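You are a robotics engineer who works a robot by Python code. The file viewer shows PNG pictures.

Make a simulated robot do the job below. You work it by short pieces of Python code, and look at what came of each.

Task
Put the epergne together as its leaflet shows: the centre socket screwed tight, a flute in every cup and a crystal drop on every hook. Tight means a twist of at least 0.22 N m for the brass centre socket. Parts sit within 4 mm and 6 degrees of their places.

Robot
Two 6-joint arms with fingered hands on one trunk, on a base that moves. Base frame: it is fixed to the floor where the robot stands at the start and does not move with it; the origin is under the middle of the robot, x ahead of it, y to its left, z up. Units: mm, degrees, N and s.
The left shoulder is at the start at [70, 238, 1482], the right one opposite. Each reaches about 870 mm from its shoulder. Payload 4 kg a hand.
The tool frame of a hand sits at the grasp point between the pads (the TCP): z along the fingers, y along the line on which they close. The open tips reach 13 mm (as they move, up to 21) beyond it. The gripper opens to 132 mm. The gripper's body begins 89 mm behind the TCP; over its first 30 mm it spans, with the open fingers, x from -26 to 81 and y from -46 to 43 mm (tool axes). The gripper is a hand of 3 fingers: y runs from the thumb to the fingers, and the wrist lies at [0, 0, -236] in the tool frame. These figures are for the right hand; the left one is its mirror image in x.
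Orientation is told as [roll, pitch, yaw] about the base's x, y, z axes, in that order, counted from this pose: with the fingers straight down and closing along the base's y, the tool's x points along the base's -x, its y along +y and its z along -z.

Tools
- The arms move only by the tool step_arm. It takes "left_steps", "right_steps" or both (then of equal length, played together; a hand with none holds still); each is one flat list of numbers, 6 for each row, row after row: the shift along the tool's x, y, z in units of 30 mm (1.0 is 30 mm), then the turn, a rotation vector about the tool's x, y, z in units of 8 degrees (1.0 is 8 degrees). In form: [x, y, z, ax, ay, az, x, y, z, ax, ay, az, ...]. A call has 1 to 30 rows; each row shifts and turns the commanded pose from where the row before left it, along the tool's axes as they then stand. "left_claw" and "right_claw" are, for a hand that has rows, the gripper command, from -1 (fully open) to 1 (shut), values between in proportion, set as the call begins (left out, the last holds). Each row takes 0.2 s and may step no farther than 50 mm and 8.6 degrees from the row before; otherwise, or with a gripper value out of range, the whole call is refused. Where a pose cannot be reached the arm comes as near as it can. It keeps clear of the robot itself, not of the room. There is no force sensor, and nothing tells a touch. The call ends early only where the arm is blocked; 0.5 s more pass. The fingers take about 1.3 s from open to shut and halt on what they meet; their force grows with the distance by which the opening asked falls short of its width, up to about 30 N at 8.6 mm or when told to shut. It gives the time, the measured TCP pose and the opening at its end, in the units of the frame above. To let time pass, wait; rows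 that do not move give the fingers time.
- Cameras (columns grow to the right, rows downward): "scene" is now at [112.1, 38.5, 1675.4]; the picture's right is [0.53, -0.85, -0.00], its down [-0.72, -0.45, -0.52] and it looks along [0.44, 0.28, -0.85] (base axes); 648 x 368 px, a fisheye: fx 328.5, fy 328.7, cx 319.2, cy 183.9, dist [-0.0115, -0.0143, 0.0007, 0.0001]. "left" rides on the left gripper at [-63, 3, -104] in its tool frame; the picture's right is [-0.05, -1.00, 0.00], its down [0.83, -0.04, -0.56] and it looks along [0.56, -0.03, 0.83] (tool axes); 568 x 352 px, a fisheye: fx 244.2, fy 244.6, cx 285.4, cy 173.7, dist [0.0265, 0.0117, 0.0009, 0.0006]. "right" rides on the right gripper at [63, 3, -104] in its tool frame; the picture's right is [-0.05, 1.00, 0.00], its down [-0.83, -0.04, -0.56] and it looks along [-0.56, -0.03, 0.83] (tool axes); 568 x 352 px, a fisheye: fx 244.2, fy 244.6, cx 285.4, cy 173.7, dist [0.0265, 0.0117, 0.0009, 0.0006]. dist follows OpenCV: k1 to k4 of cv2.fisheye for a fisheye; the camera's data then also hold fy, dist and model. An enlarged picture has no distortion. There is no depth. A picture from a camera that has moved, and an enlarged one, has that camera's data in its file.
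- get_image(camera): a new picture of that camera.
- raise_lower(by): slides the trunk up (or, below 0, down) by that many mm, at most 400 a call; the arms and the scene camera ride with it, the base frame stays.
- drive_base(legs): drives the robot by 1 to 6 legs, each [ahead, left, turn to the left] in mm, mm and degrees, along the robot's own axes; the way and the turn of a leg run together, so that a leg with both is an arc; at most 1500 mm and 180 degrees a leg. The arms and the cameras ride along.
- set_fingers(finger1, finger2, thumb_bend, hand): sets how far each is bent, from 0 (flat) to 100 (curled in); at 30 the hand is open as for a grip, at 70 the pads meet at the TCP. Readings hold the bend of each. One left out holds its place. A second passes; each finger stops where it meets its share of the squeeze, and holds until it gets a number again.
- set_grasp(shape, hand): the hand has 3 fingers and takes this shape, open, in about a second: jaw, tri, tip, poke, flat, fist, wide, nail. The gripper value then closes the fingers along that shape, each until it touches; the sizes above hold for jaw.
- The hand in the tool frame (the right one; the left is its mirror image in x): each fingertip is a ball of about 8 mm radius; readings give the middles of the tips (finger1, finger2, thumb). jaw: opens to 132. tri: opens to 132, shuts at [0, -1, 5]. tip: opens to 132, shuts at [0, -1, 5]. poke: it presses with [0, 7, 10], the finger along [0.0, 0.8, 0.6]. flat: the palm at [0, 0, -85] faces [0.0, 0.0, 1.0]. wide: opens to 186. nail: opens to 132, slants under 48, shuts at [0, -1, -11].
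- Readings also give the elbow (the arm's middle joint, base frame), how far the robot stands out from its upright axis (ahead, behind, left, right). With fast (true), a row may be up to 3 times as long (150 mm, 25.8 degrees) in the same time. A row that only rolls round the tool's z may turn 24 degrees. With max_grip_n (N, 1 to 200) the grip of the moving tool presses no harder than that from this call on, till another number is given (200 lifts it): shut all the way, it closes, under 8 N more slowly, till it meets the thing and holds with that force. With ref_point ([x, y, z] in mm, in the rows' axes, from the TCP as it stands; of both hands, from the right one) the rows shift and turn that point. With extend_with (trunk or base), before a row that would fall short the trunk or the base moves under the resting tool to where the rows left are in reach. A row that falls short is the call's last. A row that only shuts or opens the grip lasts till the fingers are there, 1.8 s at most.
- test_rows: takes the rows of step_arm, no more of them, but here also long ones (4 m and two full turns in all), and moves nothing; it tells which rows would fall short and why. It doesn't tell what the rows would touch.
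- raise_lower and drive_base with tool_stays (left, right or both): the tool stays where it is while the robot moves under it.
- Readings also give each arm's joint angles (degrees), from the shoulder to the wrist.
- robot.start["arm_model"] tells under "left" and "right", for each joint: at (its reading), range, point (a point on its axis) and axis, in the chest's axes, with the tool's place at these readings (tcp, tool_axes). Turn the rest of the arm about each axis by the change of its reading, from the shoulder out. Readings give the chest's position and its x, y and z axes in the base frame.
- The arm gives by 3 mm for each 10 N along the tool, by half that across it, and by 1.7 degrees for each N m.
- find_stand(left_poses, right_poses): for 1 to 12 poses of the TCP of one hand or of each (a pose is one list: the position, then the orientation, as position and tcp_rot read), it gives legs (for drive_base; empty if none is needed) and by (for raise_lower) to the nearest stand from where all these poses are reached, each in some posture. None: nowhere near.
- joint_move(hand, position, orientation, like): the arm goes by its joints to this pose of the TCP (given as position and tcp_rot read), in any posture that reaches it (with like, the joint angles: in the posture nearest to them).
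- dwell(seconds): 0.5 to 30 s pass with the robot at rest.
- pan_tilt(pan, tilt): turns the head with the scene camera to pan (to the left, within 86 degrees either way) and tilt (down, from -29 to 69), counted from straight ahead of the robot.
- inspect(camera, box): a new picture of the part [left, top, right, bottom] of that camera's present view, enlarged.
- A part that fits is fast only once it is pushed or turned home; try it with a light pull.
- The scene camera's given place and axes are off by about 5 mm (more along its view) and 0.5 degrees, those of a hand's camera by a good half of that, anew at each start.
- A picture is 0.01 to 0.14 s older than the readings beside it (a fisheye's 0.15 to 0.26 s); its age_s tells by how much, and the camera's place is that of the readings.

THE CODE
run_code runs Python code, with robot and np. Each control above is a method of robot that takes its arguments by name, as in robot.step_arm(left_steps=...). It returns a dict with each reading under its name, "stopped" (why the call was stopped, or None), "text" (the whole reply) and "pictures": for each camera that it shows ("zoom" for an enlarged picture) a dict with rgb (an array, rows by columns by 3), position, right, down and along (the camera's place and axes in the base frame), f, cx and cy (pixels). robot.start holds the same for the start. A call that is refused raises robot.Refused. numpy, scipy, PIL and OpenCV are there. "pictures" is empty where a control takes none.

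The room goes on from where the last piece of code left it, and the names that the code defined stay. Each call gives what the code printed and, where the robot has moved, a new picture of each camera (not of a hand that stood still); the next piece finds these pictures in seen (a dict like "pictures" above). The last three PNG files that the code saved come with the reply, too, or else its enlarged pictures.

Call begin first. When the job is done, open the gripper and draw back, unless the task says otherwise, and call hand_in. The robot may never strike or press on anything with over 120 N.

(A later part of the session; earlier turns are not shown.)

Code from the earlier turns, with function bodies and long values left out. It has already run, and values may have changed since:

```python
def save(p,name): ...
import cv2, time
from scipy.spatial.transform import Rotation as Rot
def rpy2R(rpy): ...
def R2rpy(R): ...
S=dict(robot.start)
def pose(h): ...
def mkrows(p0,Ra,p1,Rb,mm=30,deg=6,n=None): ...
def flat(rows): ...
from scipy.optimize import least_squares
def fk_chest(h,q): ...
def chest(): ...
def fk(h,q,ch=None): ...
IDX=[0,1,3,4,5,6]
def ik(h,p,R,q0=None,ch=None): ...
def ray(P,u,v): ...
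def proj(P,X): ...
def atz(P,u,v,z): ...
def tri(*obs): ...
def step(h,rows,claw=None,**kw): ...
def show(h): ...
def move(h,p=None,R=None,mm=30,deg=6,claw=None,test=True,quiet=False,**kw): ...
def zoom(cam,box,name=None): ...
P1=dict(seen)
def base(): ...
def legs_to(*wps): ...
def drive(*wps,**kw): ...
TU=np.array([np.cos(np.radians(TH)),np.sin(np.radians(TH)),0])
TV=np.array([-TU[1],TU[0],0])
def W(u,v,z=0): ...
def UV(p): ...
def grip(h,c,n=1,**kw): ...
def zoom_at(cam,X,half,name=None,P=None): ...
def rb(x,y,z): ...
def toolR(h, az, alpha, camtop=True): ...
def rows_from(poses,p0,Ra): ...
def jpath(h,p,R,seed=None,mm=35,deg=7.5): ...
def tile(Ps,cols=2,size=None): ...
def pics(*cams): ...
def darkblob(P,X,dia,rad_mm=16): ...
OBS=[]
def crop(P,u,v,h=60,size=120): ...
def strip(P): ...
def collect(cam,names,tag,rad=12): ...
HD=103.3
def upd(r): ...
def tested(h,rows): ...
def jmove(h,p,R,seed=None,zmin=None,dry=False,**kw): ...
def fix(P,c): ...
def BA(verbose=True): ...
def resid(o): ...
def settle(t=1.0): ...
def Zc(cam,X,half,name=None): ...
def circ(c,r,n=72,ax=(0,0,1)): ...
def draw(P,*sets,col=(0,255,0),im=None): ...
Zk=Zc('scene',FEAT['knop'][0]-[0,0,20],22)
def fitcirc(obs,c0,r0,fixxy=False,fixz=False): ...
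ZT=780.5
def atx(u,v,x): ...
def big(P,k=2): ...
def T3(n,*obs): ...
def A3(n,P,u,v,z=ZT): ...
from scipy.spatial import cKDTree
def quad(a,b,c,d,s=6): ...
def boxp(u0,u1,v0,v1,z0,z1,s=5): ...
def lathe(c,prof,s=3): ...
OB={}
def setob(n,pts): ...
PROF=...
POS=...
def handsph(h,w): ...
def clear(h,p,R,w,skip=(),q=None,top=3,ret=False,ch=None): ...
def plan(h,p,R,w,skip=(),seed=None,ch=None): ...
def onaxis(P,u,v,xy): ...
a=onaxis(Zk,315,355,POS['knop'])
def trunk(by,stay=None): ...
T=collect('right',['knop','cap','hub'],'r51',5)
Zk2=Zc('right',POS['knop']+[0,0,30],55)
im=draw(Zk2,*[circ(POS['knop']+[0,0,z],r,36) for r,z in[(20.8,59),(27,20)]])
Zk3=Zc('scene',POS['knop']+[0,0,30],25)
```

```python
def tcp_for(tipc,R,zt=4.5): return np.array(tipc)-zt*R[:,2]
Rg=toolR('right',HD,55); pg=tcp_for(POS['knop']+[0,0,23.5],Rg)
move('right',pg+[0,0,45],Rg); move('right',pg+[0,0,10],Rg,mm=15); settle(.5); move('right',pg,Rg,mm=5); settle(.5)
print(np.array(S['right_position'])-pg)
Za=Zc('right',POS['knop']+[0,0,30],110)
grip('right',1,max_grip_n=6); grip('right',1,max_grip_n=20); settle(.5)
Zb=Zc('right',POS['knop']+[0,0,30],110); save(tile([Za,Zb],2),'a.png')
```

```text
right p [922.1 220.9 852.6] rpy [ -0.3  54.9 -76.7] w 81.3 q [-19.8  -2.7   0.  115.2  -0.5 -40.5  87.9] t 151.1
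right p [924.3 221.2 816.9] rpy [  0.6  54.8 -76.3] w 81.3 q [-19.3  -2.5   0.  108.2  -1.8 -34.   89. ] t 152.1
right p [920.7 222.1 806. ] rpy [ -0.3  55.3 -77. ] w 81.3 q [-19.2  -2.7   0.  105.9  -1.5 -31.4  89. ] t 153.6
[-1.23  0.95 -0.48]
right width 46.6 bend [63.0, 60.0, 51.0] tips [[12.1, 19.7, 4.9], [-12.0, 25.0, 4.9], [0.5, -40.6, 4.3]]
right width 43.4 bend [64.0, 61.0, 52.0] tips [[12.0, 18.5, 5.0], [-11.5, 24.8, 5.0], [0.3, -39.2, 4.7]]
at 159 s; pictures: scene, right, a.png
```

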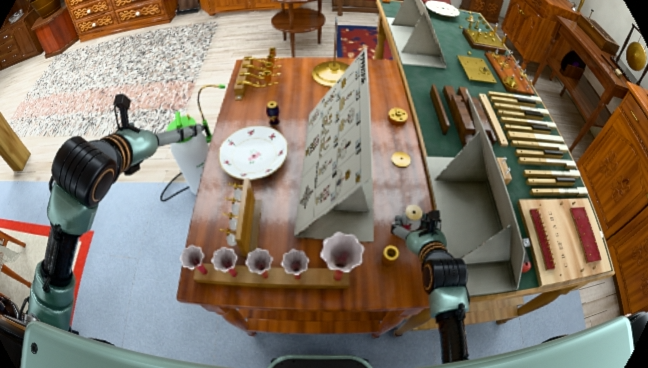

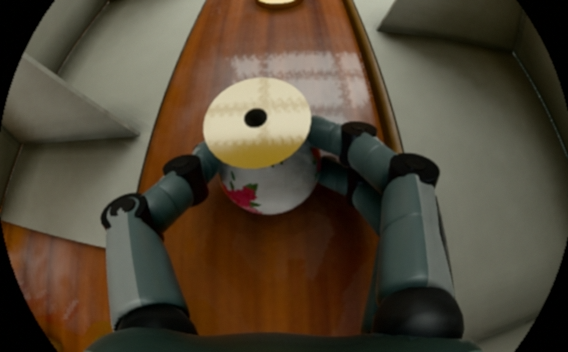

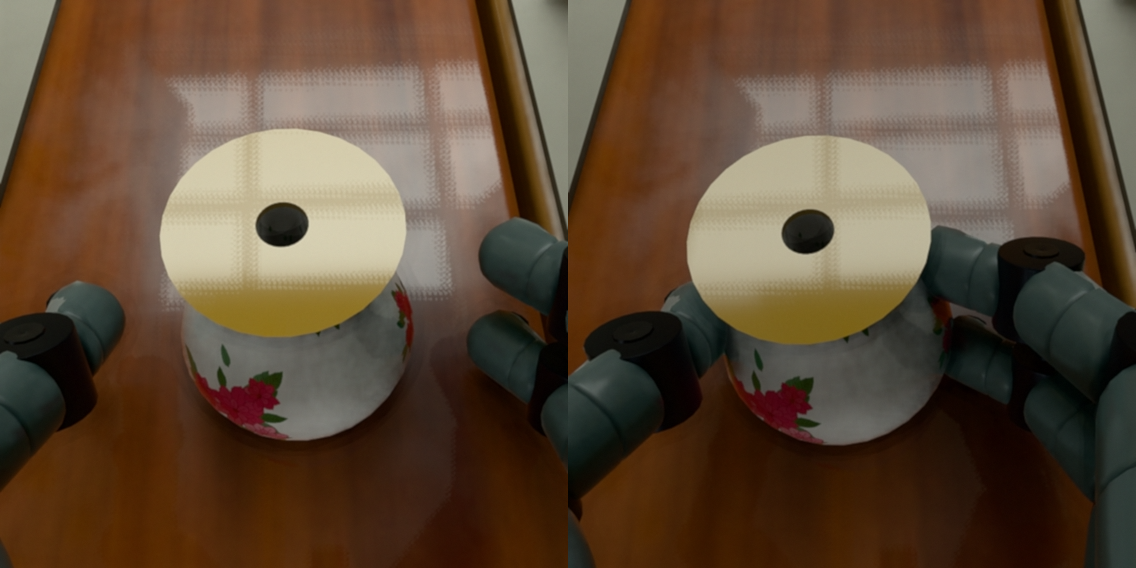

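```python
def rel(h,d,mm=10,**kw):
    R=pose(h)[1]; d=np.array(d,float); n=max(1,int(np.ceil(np.linalg.norm(d)/mm)))
    return step(h,[list(R.T@d/n/30)+[0,0,0]]*n,**kw)
rel('right',[0,0,120],mm=15); settle(); show('right'); print(S['right_fingertips'])
p,R=pose('right'); c=p+R@[0,-7,4.5]
Za=Zc('right',c+[0,0,15],75); Zb=Zc('scene',c+[0,0,10],28)
save(tile([Za,Zb],2),'a.png')
```

```text
right p [919.4 220.2 923.9] rpy [ -0.2  55.2 -77.1] w 40.4 q [-18.6  -4.7   0.  126.9  -1.8 -53.   86.8] t 161.6
[[11.6, 15.0, 3.0], [-11.9, 23.5, 5.8], [0.1, -36.9, 3.8]]
at 162 s; pictures: scene, right, a.png
```

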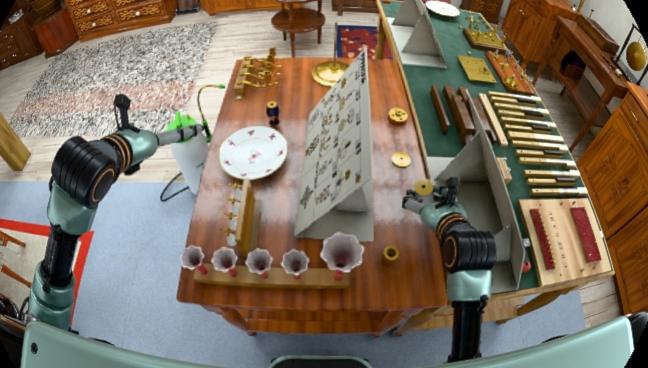

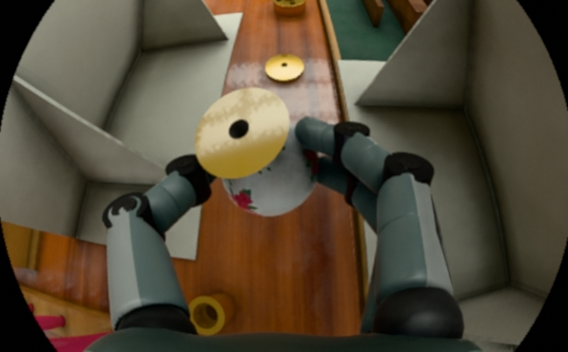

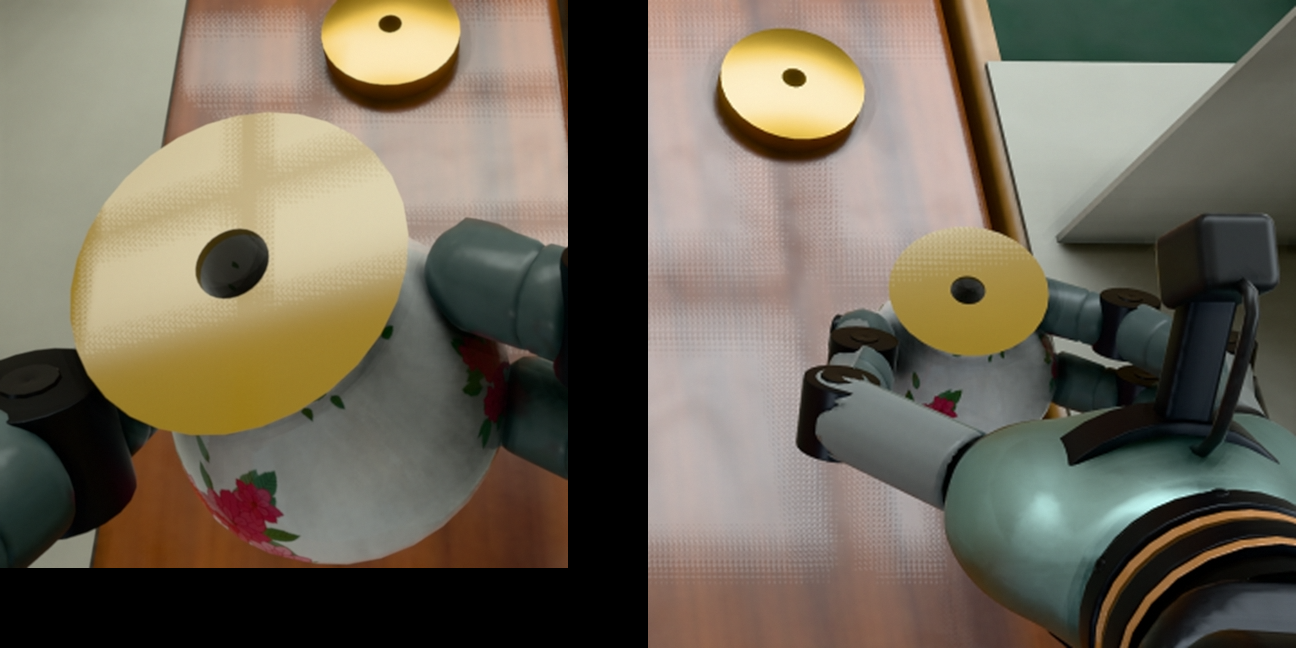

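```python
from scipy.ndimage import map_coordinates
def lab(P):
    if '_lab' not in P: P['_lab']=cv2.GaussianBlur(cv2.cvtColor(P['rgb'],cv2.COLOR_RGB2LAB).astype(np.float32),(0,0),1.0)*[.7,1.3,1.3]
    return P['_lab']
def edge_search(P,uv,nrm,L,minmag=2.0):
    s=np.arange(-L,L+.01,.5); pts=uv[:,None,:]+nrm[:,None,:]*s[None,:,None]; I=lab(P)
    val=np.stack([map_coordinates(I[...,c],[pts[...,1],pts[...,0]],order=1,mode='nearest') for c in range(3)],-1)
    g=np.linalg.norm(np.gradient(val,axis=1),axis=2)*2; gw=g*np.exp(-(s/(1.5*L))**2)[None]
    k=np.argmax(gw,1); mag=g[np.arange(len(k)),k]; H,Wd=I.shape[:2]; e=pts[np.arange(len(k)),k]
    ok=(mag>minmag)&(k>0)&(k<len(s)-1)&(e[:,0]>2)&(e[:,0]<Wd-3)&(e[:,1]>2)&(e[:,1]<H-3)
    return e,ok
def axis_of(a): v=np.array([a[0],a[1],1.]); return v/np.linalg.norm(v)
def track(Ps,c,circs,ax=(0,0,1),fit_ax=True,fit_r=False,Ls=(14,7,4),n=72,fixz=False,quiet=False):
    # circs: list of (radius, offset along axis); fits the centre (and the axis) to edges in the pictures Ps
    ax=np.array(ax,float); x=np.r_[c,ax[:2]/ax[2],[r for r,_ in circs]]; x0=x.copy()
    def pts(x): a=axis_of(x[3:5]); return [circ(x[:3]+a*o,x[5+i],n,a) for i,(_,o) in enumerate(circs)]
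    for L in Ls:
        E=[]
        for P in Ps:
            for i,X in enumerate(pts(x)):
                uv=proj(P,X); t=np.roll(uv,-1,0)-np.roll(uv,1,0); t/=np.linalg.norm(t,axis=1)[:,None]; nr=np.c_[t[:,1],-t[:,0]]
                e,ok=edge_search(P,uv,nr,L); E.append((P,i,e,nr,ok))
        def f(y):
            X=pts(y); r=[((proj(P,X[i])-e)*nr).sum(1)[ok] for P,i,e,nr,ok in E]
            return np.r_[np.concatenate(r),(y[3:5]-x0[3:5])*(1e-2 if fit_ax else 1e5),(y[5:]-x0[5:])*(1e-2 if fit_r else 1e3),(y[2]-x0[2])*(1e3 if fixz else 1e-3)]
        s=least_squares(f,x,loss='cauchy',f_scale=1.0,x_scale=np.r_[1,1,1,.03,.03,np.ones(len(circs))]); x=s.x
    a=axis_of(x[3:5]); res=s.fun[:-3-len(circs)]
    if not quiet: print('c',UV(x[:3]),'tilt u,v',np.degrees([np.arcsin(a@TU),np.arcsin(a@TV)]),'r',x[5:],'inl',(np.abs(res)<1.5).sum(),'/',len(res))
    return x[:3],a,[draw(P,*[q[::2] for q in pts(x)]) for P in Ps]
c0,_=tri((Za,233,263),(Zb,968-648,290)); print(UV(c0),_)
a0=np.array([0,0,1])-.25*TU
c1,a1,_=track([Za],c0,[(20.8,0)],a0,Ls=(25,12,6,4)); c1,a1,_=track([Zb],c0,[(20.8,0)],a0)
settle(3); print(S['right_fingertips'])
Za=Zc('right',c+[0,0,15],75); Zb=Zc('scene',c+[0,0,10],28)
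c1,a1,i1=track([Za],c0,[(20.8,0)],a0,Ls=(25,12,6,4)); c2,a2,i2=track([Zb],c0,[(20.8,0)],a0)
save(tile(i1+i2,2),'a.png')
```

```text
[550.61 210.47 952.14] [0.1, 0.1]
c [550.34 210.61 951.77] tilt u,v [-11.25  -1.4 ] r [20.8] inl 72 / 72
c [549.66 209.14 954.36] tilt u,v [-11.09  -1.8 ] r [20.8] inl 72 / 72
[[11.6, 15.0, 3.0], [-11.9, 23.5, 5.8], [0.1, -36.9, 3.8]]
c [550.3  210.67 951.75] tilt u,v [-11.26  -1.42] r [20.8] inl 72 / 72
c [549.48 208.95 954.71] tilt u,v [-11.03  -1.75] r [20.8] inl 72 / 72
at 165 s; pictures: scene, a.png
```

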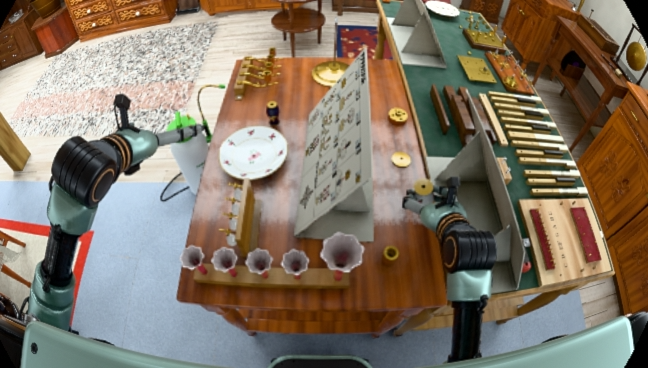

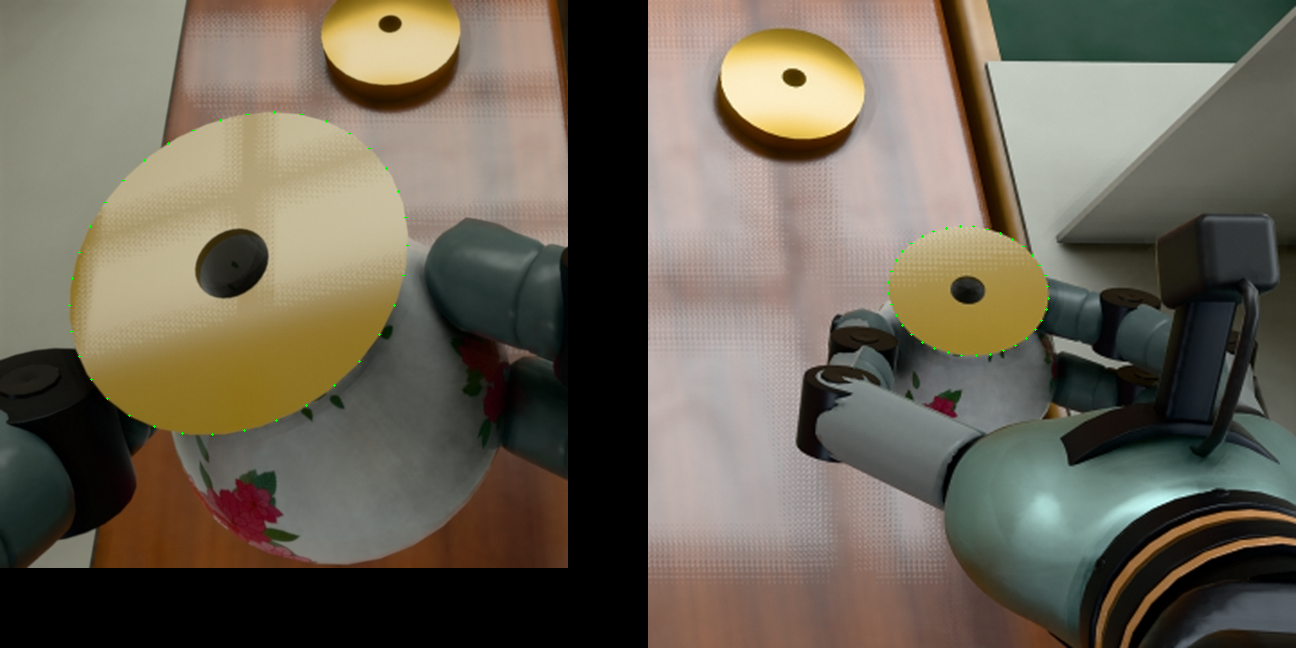

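```python
def rot_between(a,b):
    a=np.array(a,float)/np.linalg.norm(a); b=np.array(b,float)/np.linalg.norm(b); v=np.cross(a,b); s=np.linalg.norm(v)
    return np.eye(3) if s<1e-9 else Rot.from_rotvec(v/s*np.arctan2(s,a@b)).as_matrix()
p,R=pose('right'); HELD={'right':(R.T@(c1-p),R.T@a1)}; print(HELD)
move('right',p+[0,0,30],rot_between(a1,[0,0,1])@R,deg=3)
trunk(180)
drive([*W(340,-470)[:2],103.3],[*W(340,-470)[:2],13.3],[*W(-420,-440)[:2],13.3])
upd(robot.pan_tilt(pan=60,tilt=60))
```

```text
{'right': (array([ 22.92, -12.65, -15.61]), array([ 0.79, -0.2 , -0.58]))}
right p [920.6 220.9 956. ] rpy [-18.5  52.1 -91.8] w 40.4 q [-16.    5.6   0.  131.3   9.3 -60.8 100. ] t 165.9
chest [817.1, -316.3, 1478.4]
left p [ 399.3  119.3 1277.3] rpy [ -0.4 -55.  103.7] w 131.8 q [  1.3  43.6   0.  139.9  24.8 -78.6 122.5] t 168.6
right p [ 919.8  220.2 1134.9] rpy [-18.3  51.9 -91.5] w 40.7 q [-15.8   5.7   0.  131.5   9.5 -61.3 100. ] t 168.6
base [  97.7 -664.    15.8] t 177.5
at 179 s; pictures: scene, right, left
```

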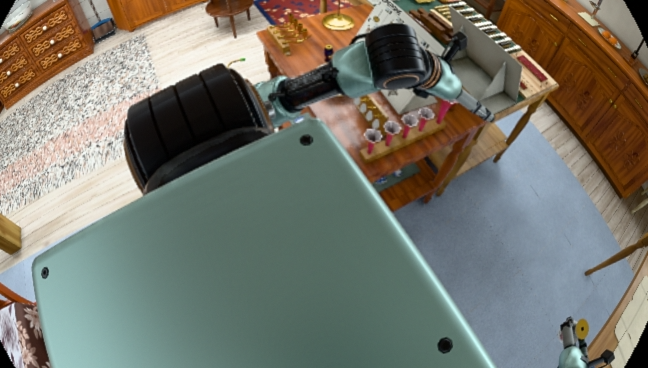

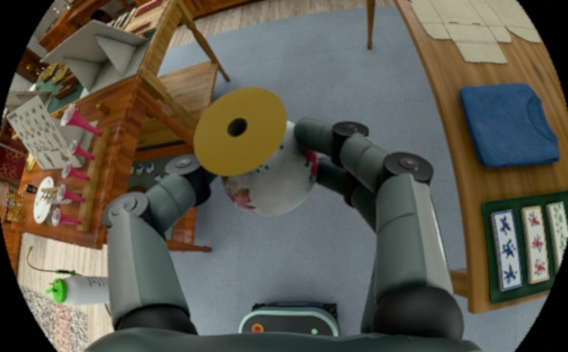

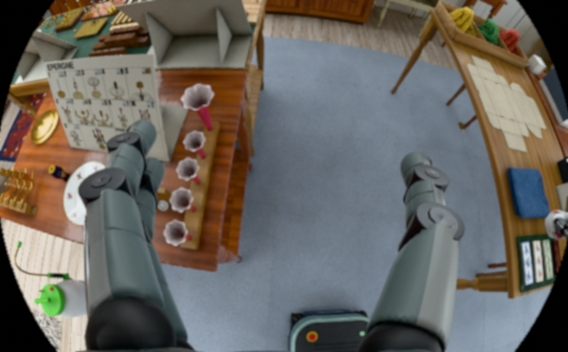

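```python
drive([*W(-420,-440)[:2],13.3]); drive([*W(-380,300)[:2],13.3]); upd(robot.pan_tilt(pan=10,tilt=58)); settle(.5)
print(UV([*base()[:2],0]))
P=fix(P1['left'],'left')
for uv in [(247,146),(240,149),(232,125),(215,145)]: print('hose',UV(atz(P,*uv,10)))
for uv in [(185,97),(222,97),(225,110)]: print('sprayer base',UV(atz(P,*uv,0)))
```

```text
base [ 111.8 -642.4   13. ] t 181.1
base [-17.1 102.1  13.2] t 185.7
[-375.66  310.86    0.  ]
hose [-563.23  715.39   10.  ]
hose [-573.28  756.1    10.  ]
hose [-435.    760.59   10.  ]
hose [-524.78  881.28   10.  ]
sprayer base [-242.27  957.88    0.  ]
sprayer base [-287.42  773.15    0.  ]
sprayer base [-354.52  776.69    0.  ]
at 188 s; pictures: scene, right, left
```

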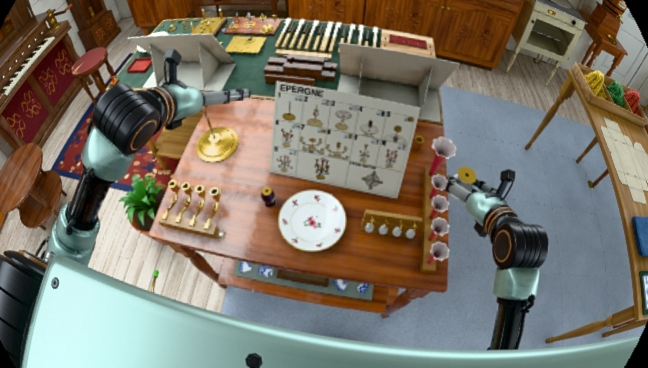

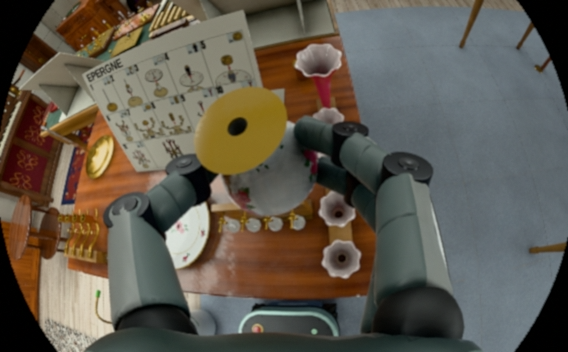

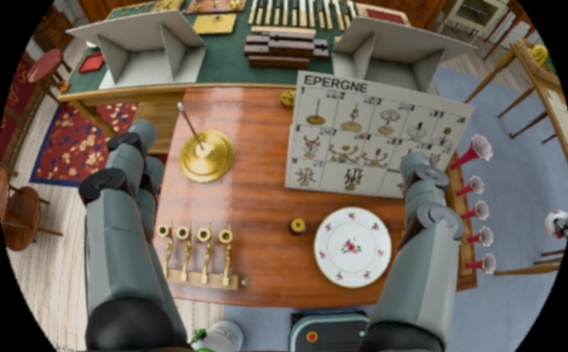

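```python
drive([*W(-290,435)[:2],13.3]); print(UV([*base()[:2],0]))
FH=13.3
move('left',W(270,790,1130),toolR('left',FH+8,80))
trunk(-170,'right'); upd(robot.pan_tilt(pan=25,tilt=50)); settle()
for z in (960,): plan('left',W(381,815,z),toolR('left',FH+10,88),50,skip=['foot']); plan('left',W(290,700,z),toolR('left',FH+10,88),10,skip=['foot'])
Za=Zc('left',W(381,815,1000),60); Zb=Zc('scene',W(381,815,910),70)
save(tile([Za,Zb],2),'a.png')
```

```text
base [ 35.8 243.9  13. ] t 189.8
[-291.56  436.69    0.  ]
left p [ 499.3  715.8 1131. ] rpy [ -0.3 -79.8  21.5] w 131.8 q [-16.5  20.2   0.  111.  -28.7 -20.1 139. ] t 191.7
chest [36.2, 246.5, 1370.0]
left p [ 500.3  715.1 1022.7] rpy [ -0.3 -79.9  21.5] w 131.8 q [-16.4  20.1   0.  111.1 -28.5 -20.2 138.7] t 194.0
right p [ 573.4  141.5 1134.7] rpy [-18.4  52.1 178.1] w 40.6 q [ -2.9   8.8   0.  143.   11.2 -84.9 105.7] t 194.0
ik 23.6 [  5.86  13.57   0.    77.35 -67.92  -7.09 172.  ] [(46.3, 'arms', 'wrist'), (95.4, 'armrack', 'wrist'), (125.7, 'table', 'wrist')]
ik 18.9 [-10.76  -2.53   0.    95.78 -83.92  -9.53 172.  ] [(59.1, 'arms', 'wrist'), (75.9, 'armrack', 'wrist'), (107.9, 'bal', 'flange')]
at 196 s; pictures: scene, right, left, a.png
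```

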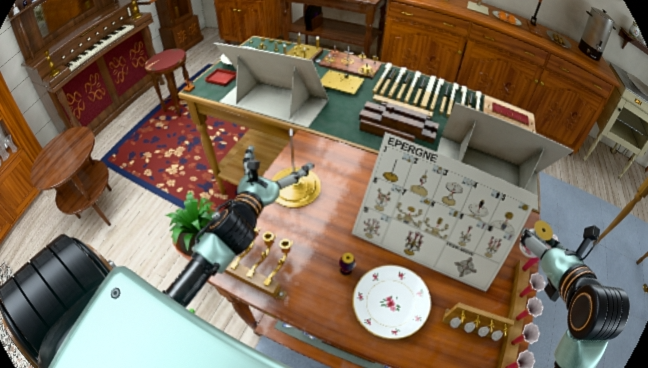

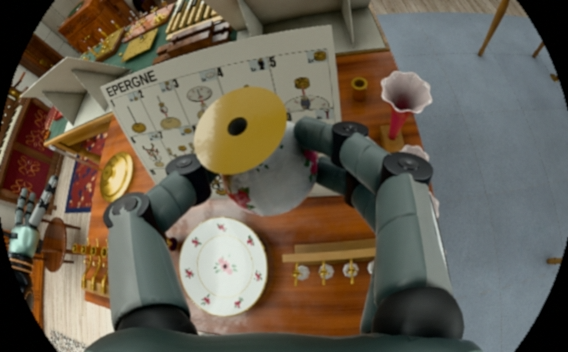

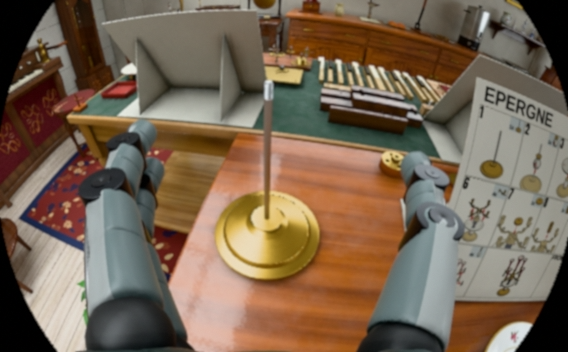

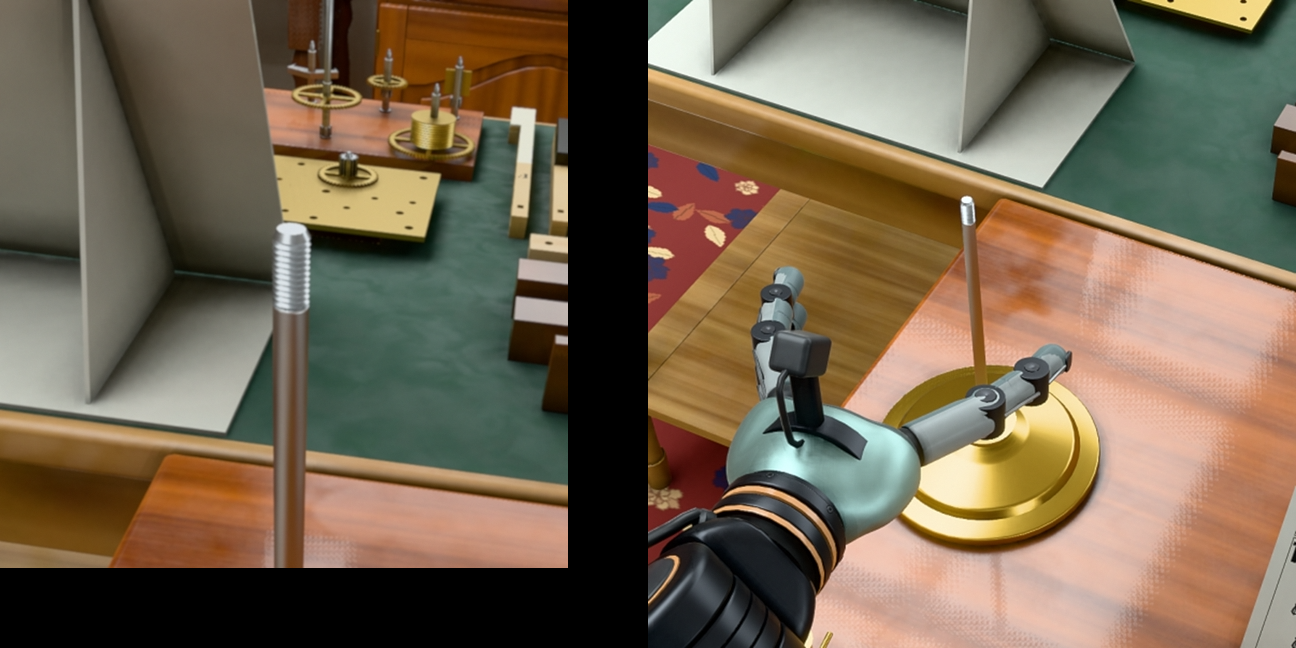

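```python
tip=T3('rod tip',(Za,292,229),(Zb,966-648,200))
Zf=Zc('left',W(381,815,800),62)
cf,af,im=track([Zf],W(381.6,815.8,820.5),[(17,0)],fit_ax=False,fit_r=True,fixz=True)
save(im[0],'a.png')
for az in(-10,-20):
  for u,v in((381,815),(335,757),(290,700)): plan('left',W(u,v,970),toolR('left',FH+az,85),50,skip=['foot'])
```

```text
rod tip [ 381.16  815.98 1018.14] [0.6, 0.6]
c [380.27 815.49 820.5 ] tilt u,v [-0. -0.] r [22.03] inl 64 / 64
ik 0.0 [  8.49  22.8    0.    67.84 -47.63  19.54 157.98] [(68.6, 'arms', 'wrist'), (115.4, 'armrack', 'wrist'), (148.1, 'table', 'wrist')]
ik 0.0 [ -2.24  18.52   0.    83.29 -55.25  12.48 162.58] [(68.6, 'arms', 'wrist'), (100.1, 'armrack', 'wrist'), (137.1, 'leaflet', 'tmid')]
ik 0.0 [-10.84  11.61   0.    94.21 -68.12   9.15 168.71] [(69.1, 'arms', 'wrist'), (96.6, 'armrack', 'wrist'), (118.0, 'leaflet', 'ttip')]
ik 0.0 [ 13.    25.82   0.    59.42 -50.88  33.98 161.11] [(68.6, 'arms', 'wrist'), (120.4, 'armrack', 'wrist'), (148.1, 'table', 'wrist')]
ik 0.0 [  0.56  22.99   0.    77.8  -55.45  25.1  165.48] [(68.6, 'arms', 'wrist'), (102.6, 'armrack', 'wrist'), (141.9, 'leaflet', 'ttip')]
ik 0.0 [ -8.83  17.69   0.    90.56 -64.01  19.85 169.4 ] [(68.6, 'arms', 'wrist'), (96.6, 'armrack', 'wrist'), (122.4, 'leaflet', 'ttip')]
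at 196 s; pictures: a.png
```

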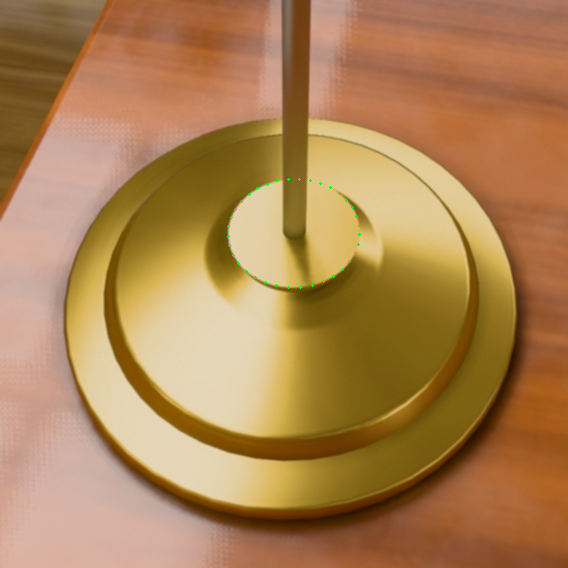

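```python
def interp(p0,Ra,p1,Rb,mm,deg):
    rv=Rot.from_matrix(Ra.T@Rb).as_rotvec(); n=max(1,int(np.ceil(np.linalg.norm(p1-p0)/mm-1e-6)),int(np.ceil(np.degrees(np.linalg.norm(rv))/deg-1e-6)))
    return [(p0+(p1-p0)*i/n,Ra@Rot.from_rotvec(rv*i/n).as_matrix()) for i in range(1,n+1)]
def wpath(h,wps,mm=30,deg=6,start=None):
    p,R=start or pose(h); ps=[]
    for w in wps:
        p1=np.array(w[0],float); Rb=R if w[1] is None else w[1]
        ps+=interp(p,R,p1,Rb,w[2] if len(w)>2 else mm,deg); p,R=p1,Rb
    return ps
def sim(h,ps,w=None,skip=(),q=None,ch=None,verbose=True):
    q=np.array(S[h+'_joint angles'] if q is None else q,float); w=S[h+'_width'] if w is None else w; worst={}; Q=[q]; emax=0
    for p,R in ps:
        q,e=ik(h,p,R,q,ch); emax=max(emax,e); Q.append(q)
        for d,n,part in clear(h,p,R,w,skip,q,ret=True,ch=ch):
            if n not in worst or d<worst[n][0]: worst[n]=(d,n,part)
    Q=np.array(Q); wl=sorted(worst.values())[:3]; dq=np.abs(np.diff(Q,axis=0)).max()
    if verbose: print(f'sim {h}: n={len(ps)} ikerr {emax:.1f} dq {dq:.0f} qend',Q[-1][IDX].round(0),'j1min',Q[:,1].min().round(0),wl)
    return emax,wl[0][0],dq,q
def go(h,wps,skip=(),w=None,minc=8,mm=30,deg=6,claw=None,dry=False,wait=0,**kw):
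    ps=wpath(h,wps,mm,deg); e,c,dq,q=sim(h,ps,w,skip)
    if dry: return
    if e>3 or c<minc or dq>35: raise RuntimeError('path refused by my check')
    rows=rows_from(ps,*pose(h)); tested(h,rows); r=step(h,rows,claw,**kw)
    if wait: settle(wait)
    p,R=pose(h); print(h,'at',UV(p),'err',(p-ps[-1][0]).round(1),np.degrees(Rot.from_matrix(R@ps[-1][1].T).magnitude()).round(1),'w',S[h+'_width'])
    return r
def claw_for(w): return float(np.clip(1-2*w/131.8,-1,1))
POS['foot']=np.array([*tip[:2],ZT]); PROF['foot']=[(80,0),(80,8),(62,18),(22,32),(22,40),(4,40),(4,237.6),(0,237.6)]; setob('foot',lathe(POS['foot'],PROF['foot']))
Rg=toolR('left',FH-18,86); g=tcp_for([*tip[:2],968],Rg,3.5)
go('left',[(W(290,835,1022),toolR('left',FH-18,75)),(g-50*Rg[:,2],Rg),(g,Rg,12)],claw=claw_for(50),w=50,wait=1)
Za=Zc('left',g,50,'a.png'); print(S['left_fingertips'])
```

```text
sim left: n=13 ikerr 0.0 dq 48 qend [ 12.  25.  60. 133. -32. -22.] j1min 20.0 [(20.5, 'foot', 'ttip'), (62.7, 'arms', 'wrist'), (98.4, 'armrack', 'wrist')]
Traceback (most recent call last):
  File "code41", line 31, in <module>
    go('left',[(W(290,835,1022),toolR('left',FH-18,75)),(g-50*Rg[:,2],Rg),(g,Rg,12)],claw=claw_for(50),w=50,wait=1)
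    ~~^^^^^^^^^^^^^^^^^^^^^^^^^^^^^^^^^^^^^^^^^^^^^^^^^^^^^^^^^^^^^^^^^^^^^^^^^^^^^^^^^^^^^^^^^^^^^^^^^^^^^^^^^^^^^
  File "code41", line 23, in go
    if e>3 or c<minc or dq>35: raise RuntimeError('path refused by my check')
                               ^^^^^^^^^^^^^^^^^^^^^^^^^^^^^^^^^^^^^^^^^^^^^^
RuntimeError: path refused by my check
at 196 s; pictures: none, as the robot has not moved
```

```python
go('left',[(W(275,800,1010),toolR('left',FH,62)),(W(300,840,990),toolR('left',FH-20,65)),(g-50*Rg[:,2],Rg),(g,Rg,12)],claw=claw_for(50),w=50,wait=1)
Za=Zc('left',g,50,'a.png'); print(S['left_fingertips'])
```

```text
sim left: n=17 ikerr 0.0 dq 22 qend [ 12.  25.  60. 133. -32. -22.] j1min 20.0 [(20.5, 'foot', 'ttip'), (62.7, 'arms', 'wrist'), (98.4, 'armrack', 'wrist')]
left at [379.54 816.59 970.2 ] err [ 1.8 -0.1  2. ] 0.3 w 49.5
[[-12.5, 32.4, 5.2], [11.9, 33.5, 4.7], [-0.3, -34.6, 3.9]]
at 201 s; pictures: scene, left, a.png
```

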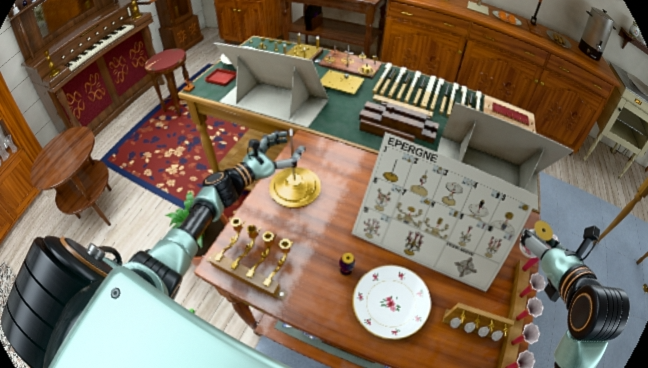

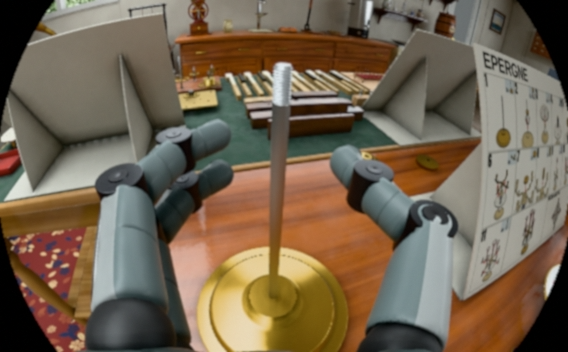

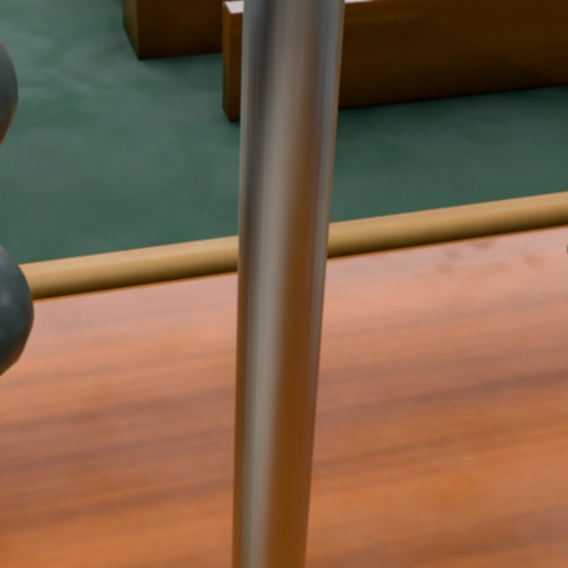

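```python
rel('left',-1.0*Rg[:,2]); grip('left',claw_for(14)); grip('left',1,max_grip_n=200); settle(.5)
def foot_now():
    Z=Zc('left',POS['foot']+[0,0,25],70); c,a,im=track([Z],POS['foot']+[0,0,40],[(22,0)],fit_ax=True); return c,a,im[0]
c0,a0,i0=foot_now(); show('left')
rel('left',[0,0,8],mm=2); settle(); show('left'); print(S['left_fingertips'])
c1,a1,i1=foot_now(); Zb=Zc('scene',W(381,815,880),55)
save(tile([i0,i1,Zb],3),'a.png')
```

```text
left width 12.7 bend [66.0, 66.0, 66.0] tips [[-12.5, 15.1, 4.9], [12.3, 15.2, 4.8], [-0.1, -15.4, 2.9]]
left width 2.2 bend [73.0, 72.0, 73.0] tips [[-12.3, 1.7, 1.9], [11.8, 3.7, 3.9], [-0.1, -1.9, -0.3]]
c [379.4  817.59 823.96] tilt u,v [-9.36  2.92] r [22.] inl 50 / 63
left p [603.9 765.8 972.6] rpy [  3.8 -86.5  -8.7] w 1.2 q [ 11.5  25.3   0.   61.2 133.4 -31.9 -22.9] t 204.6
left p [602.4 767.  974.3] rpy [  1.5 -86.3  -6.3] w 0.1 q [ 10.7  25.8   0.   62.9 132.7 -31.1 -21.3] t 206.9
[[-11.6, 0.9, 2.1], [12.1, 3.8, 2.5], [0.4, -0.7, 0.7]]
c [378.86 818.04 825.3 ] tilt u,v [-11.89   2.56] r [22.] inl 49 / 62
at 207 s; pictures: scene, left, a.png
```

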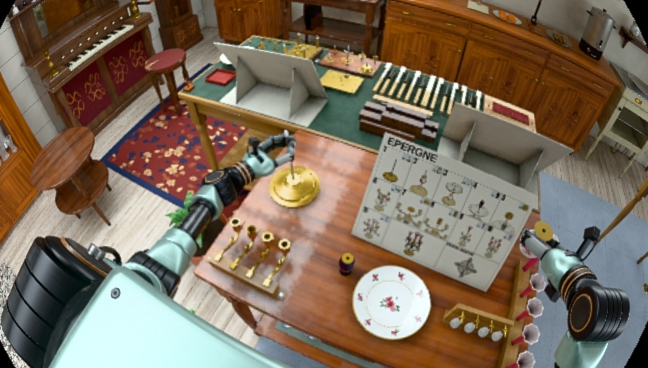

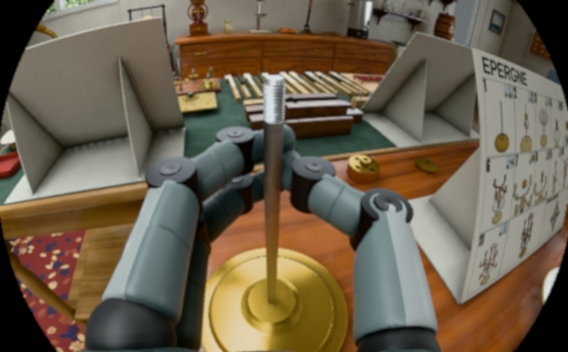

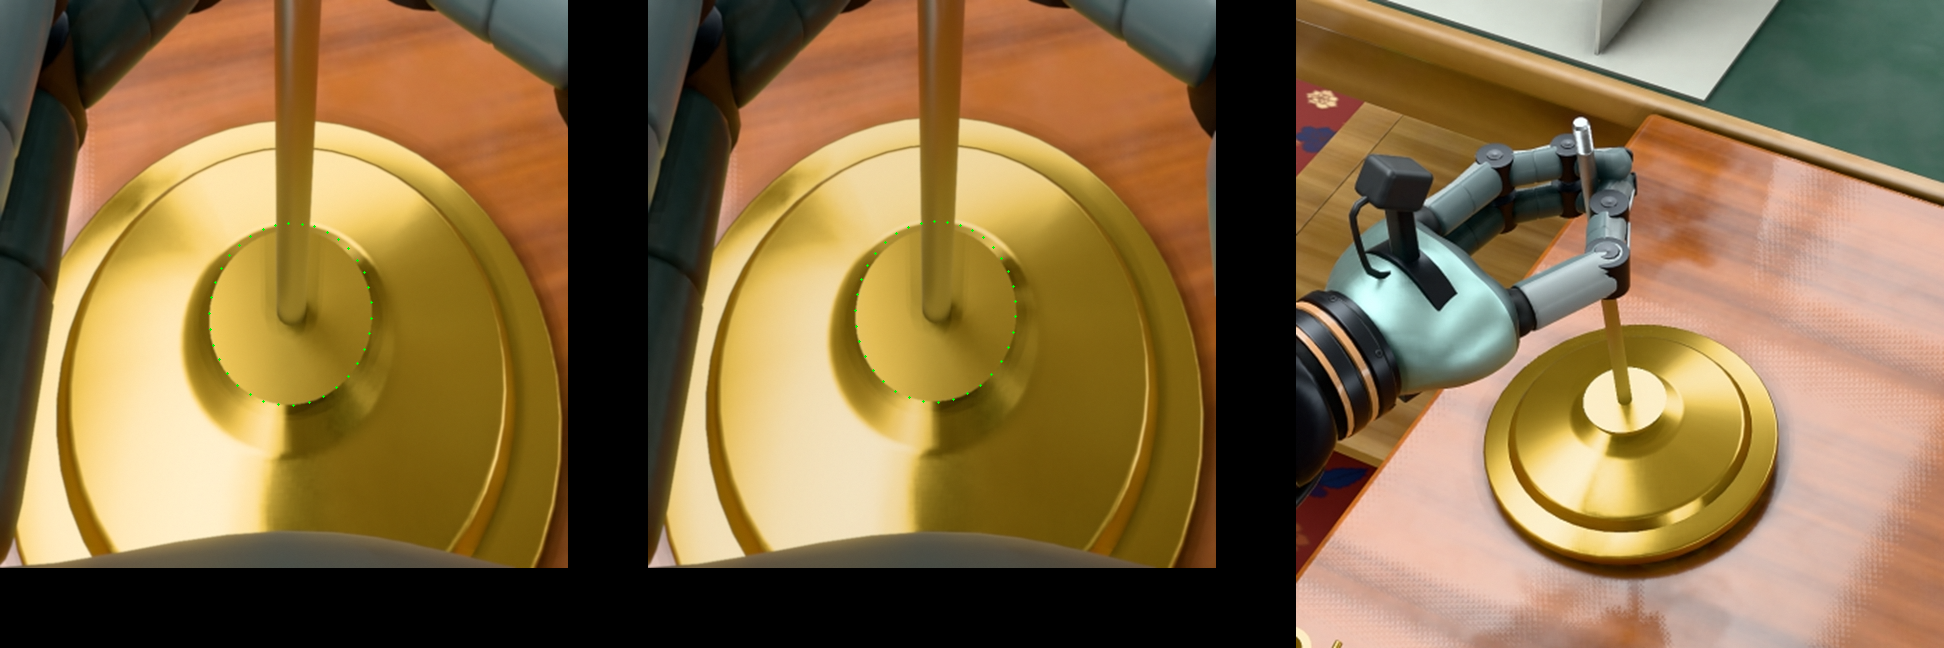

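```python
Za=Zc('left',tip,40); Zb=Zc('scene',tip-[0,0,25],22)
im=draw(Za,circ(tip,3,12)); im2=draw(Zb,circ(tip,3,12))
save(tile([im,im2],2),'a.png')
```

```text
at 207 s; pictures: a.png
```

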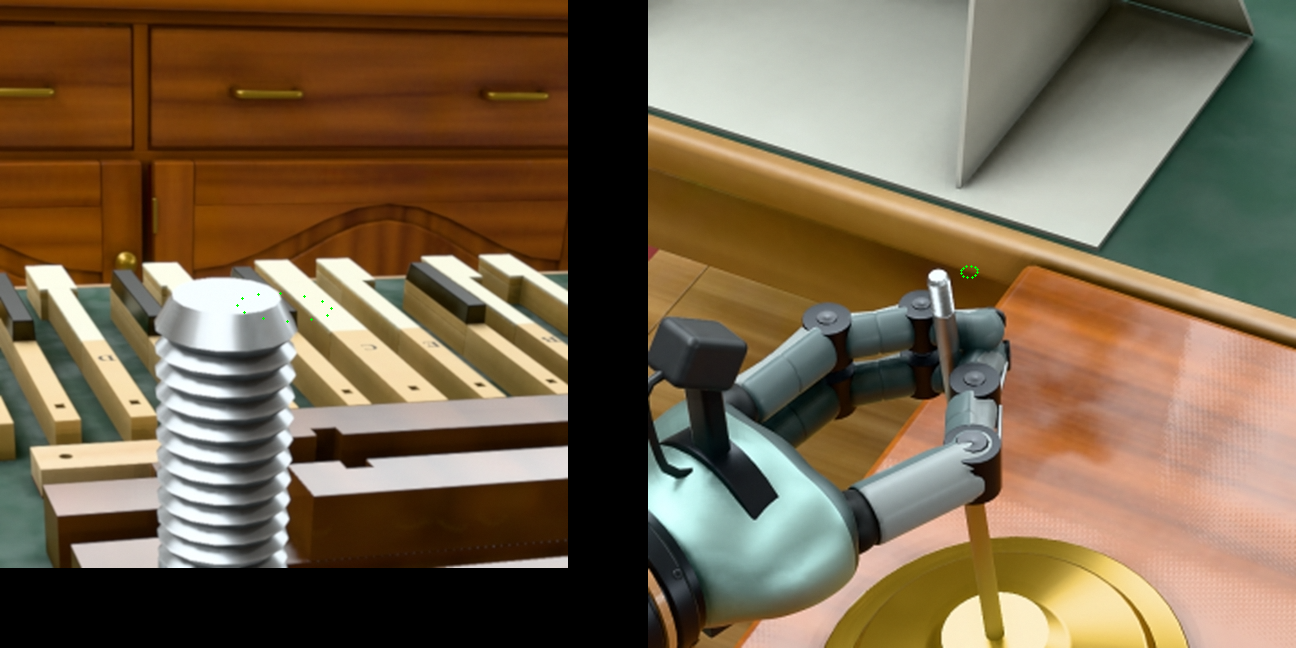

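```python
t2=T3('tip',(Za,228,296),(Zb,937-648,276))
Zs=Zc('scene',POS['foot']+[0,0,25],36); Zl=Zc('left',POS['foot']+[0,0,25],70)
c,a,im=track([Zs,Zl],POS['foot']+[0,0,42],[(22,0)],fit_ax=True)
print('rod dir',np.degrees(np.arcsin([(t2-c)@TU/198,(t2-c)@TV/198])),np.linalg.norm(t2-c))
p,R=pose('left'); print('tip in tool',R.T@(t2-p))
save(tile(im,2),'a.png')
```

```text
tip [ 370.85  822.66 1021.73] [0.1, 0.1]
c [378.66 818.05 825.3 ] tilt u,v [-4.64  2.36] r [22.] inl 101 / 130
rod dir [-2.26  1.33] 196.64270334292414
tip in tool [-46.61   4.07 -14.15]
at 207 s; pictures: a.png
```

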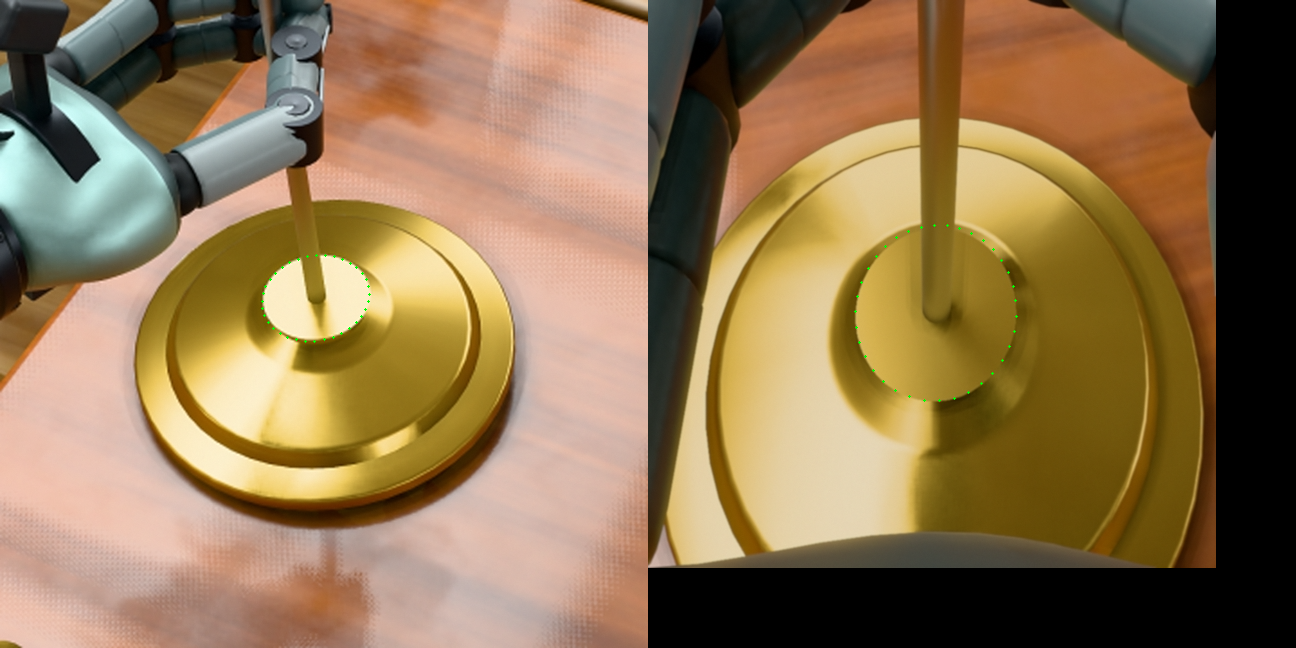

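```python
def rodtip(cam,guess,half,rad=3.0):
    Z=Zc(cam,guess,half); return Z
rel('left',5*(0.85*TU-0.52*TV)+[0,0,8],mm=2); settle(); show('left'); print(S['left_fingertips'])
Za=Zc('left',tip,40); Zb=Zc('scene',tip-[0,0,25],22)
Zs=Zc('scene',POS['foot']+[0,0,25],36); Zl=Zc('left',POS['foot']+[0,0,25],70)
c,a,im=track([Zs,Zl],POS['foot']+[0,0,45],[(22,0)],fit_ax=True)
save(tile([Za,Zb]+im,2,480),'a.png')
```

```text
left p [608.4 764.7 984. ] rpy [  1.7 -86.3  -6.5] w 0.1 q [ 11.1  25.8   0.   64.3 130.3 -30.1 -18.7] t 209.2
[[-11.6, 0.9, 2.1], [12.0, 2.2, 3.1], [0.4, -0.7, 0.7]]
c [379.69 817.41 822.95] tilt u,v [-2.64  1.39] r [22.] inl 107 / 131
at 209 s; pictures: scene, left, a.png
```

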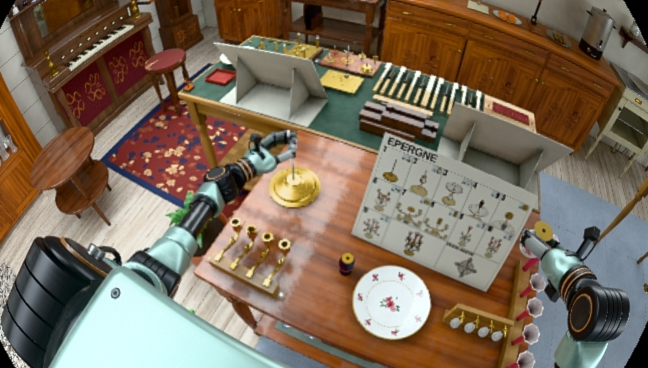

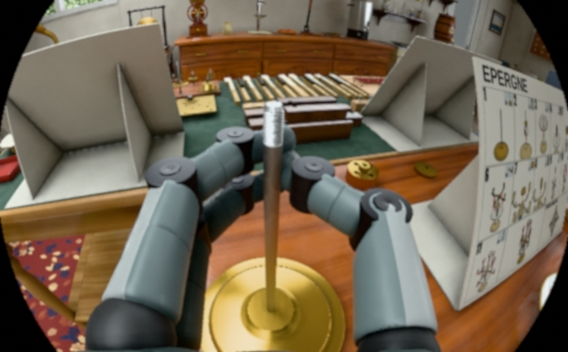

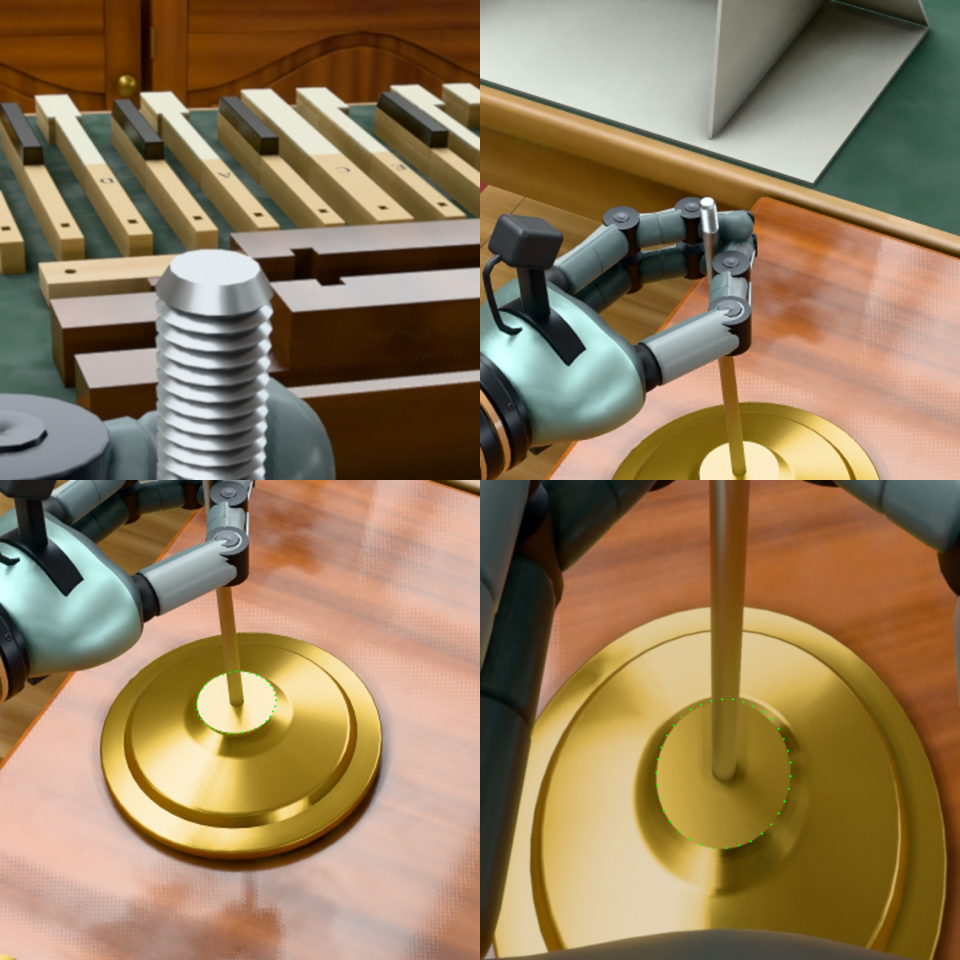

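```python
d=(0.85*TU-0.52*TV)
rel('left',5.5*d+[0,0,-3],mm=1.5); settle(.5); grip('left',claw_for(26)); rel('left',-15*Rg[:,2]+[0,0,-15],mm=5); settle()
grip('left',claw_for(14)); settle(.6)
Za=Zc('left',tip,40); Zb=Zc('scene',tip-[0,0,35],18)
save(tile([draw(Za,circ(tip,3,12)),draw(Zb,circ(tip,3,12))],2),'a.png'); p,R=pose('left'); print(R.T@(np.array([*tip[:2],p[2]])-p),UV(p))
```

```text
left width 25.3 bend [62.0, 62.0, 63.0] tips [[-11.6, 19.6, 5.4], [12.6, 20.7, 5.6], [-0.2, -21.6, 4.4]]
left width 13.4 bend [66.0, 66.0, 66.0] tips [[-12.1, 14.6, 4.5], [12.0, 15.1, 5.1], [-0.4, -16.0, 4.0]]
[-0.59  2.14  9.16] [371.77 816.78 968.3 ]
at 216 s; pictures: scene, left, a.png
```

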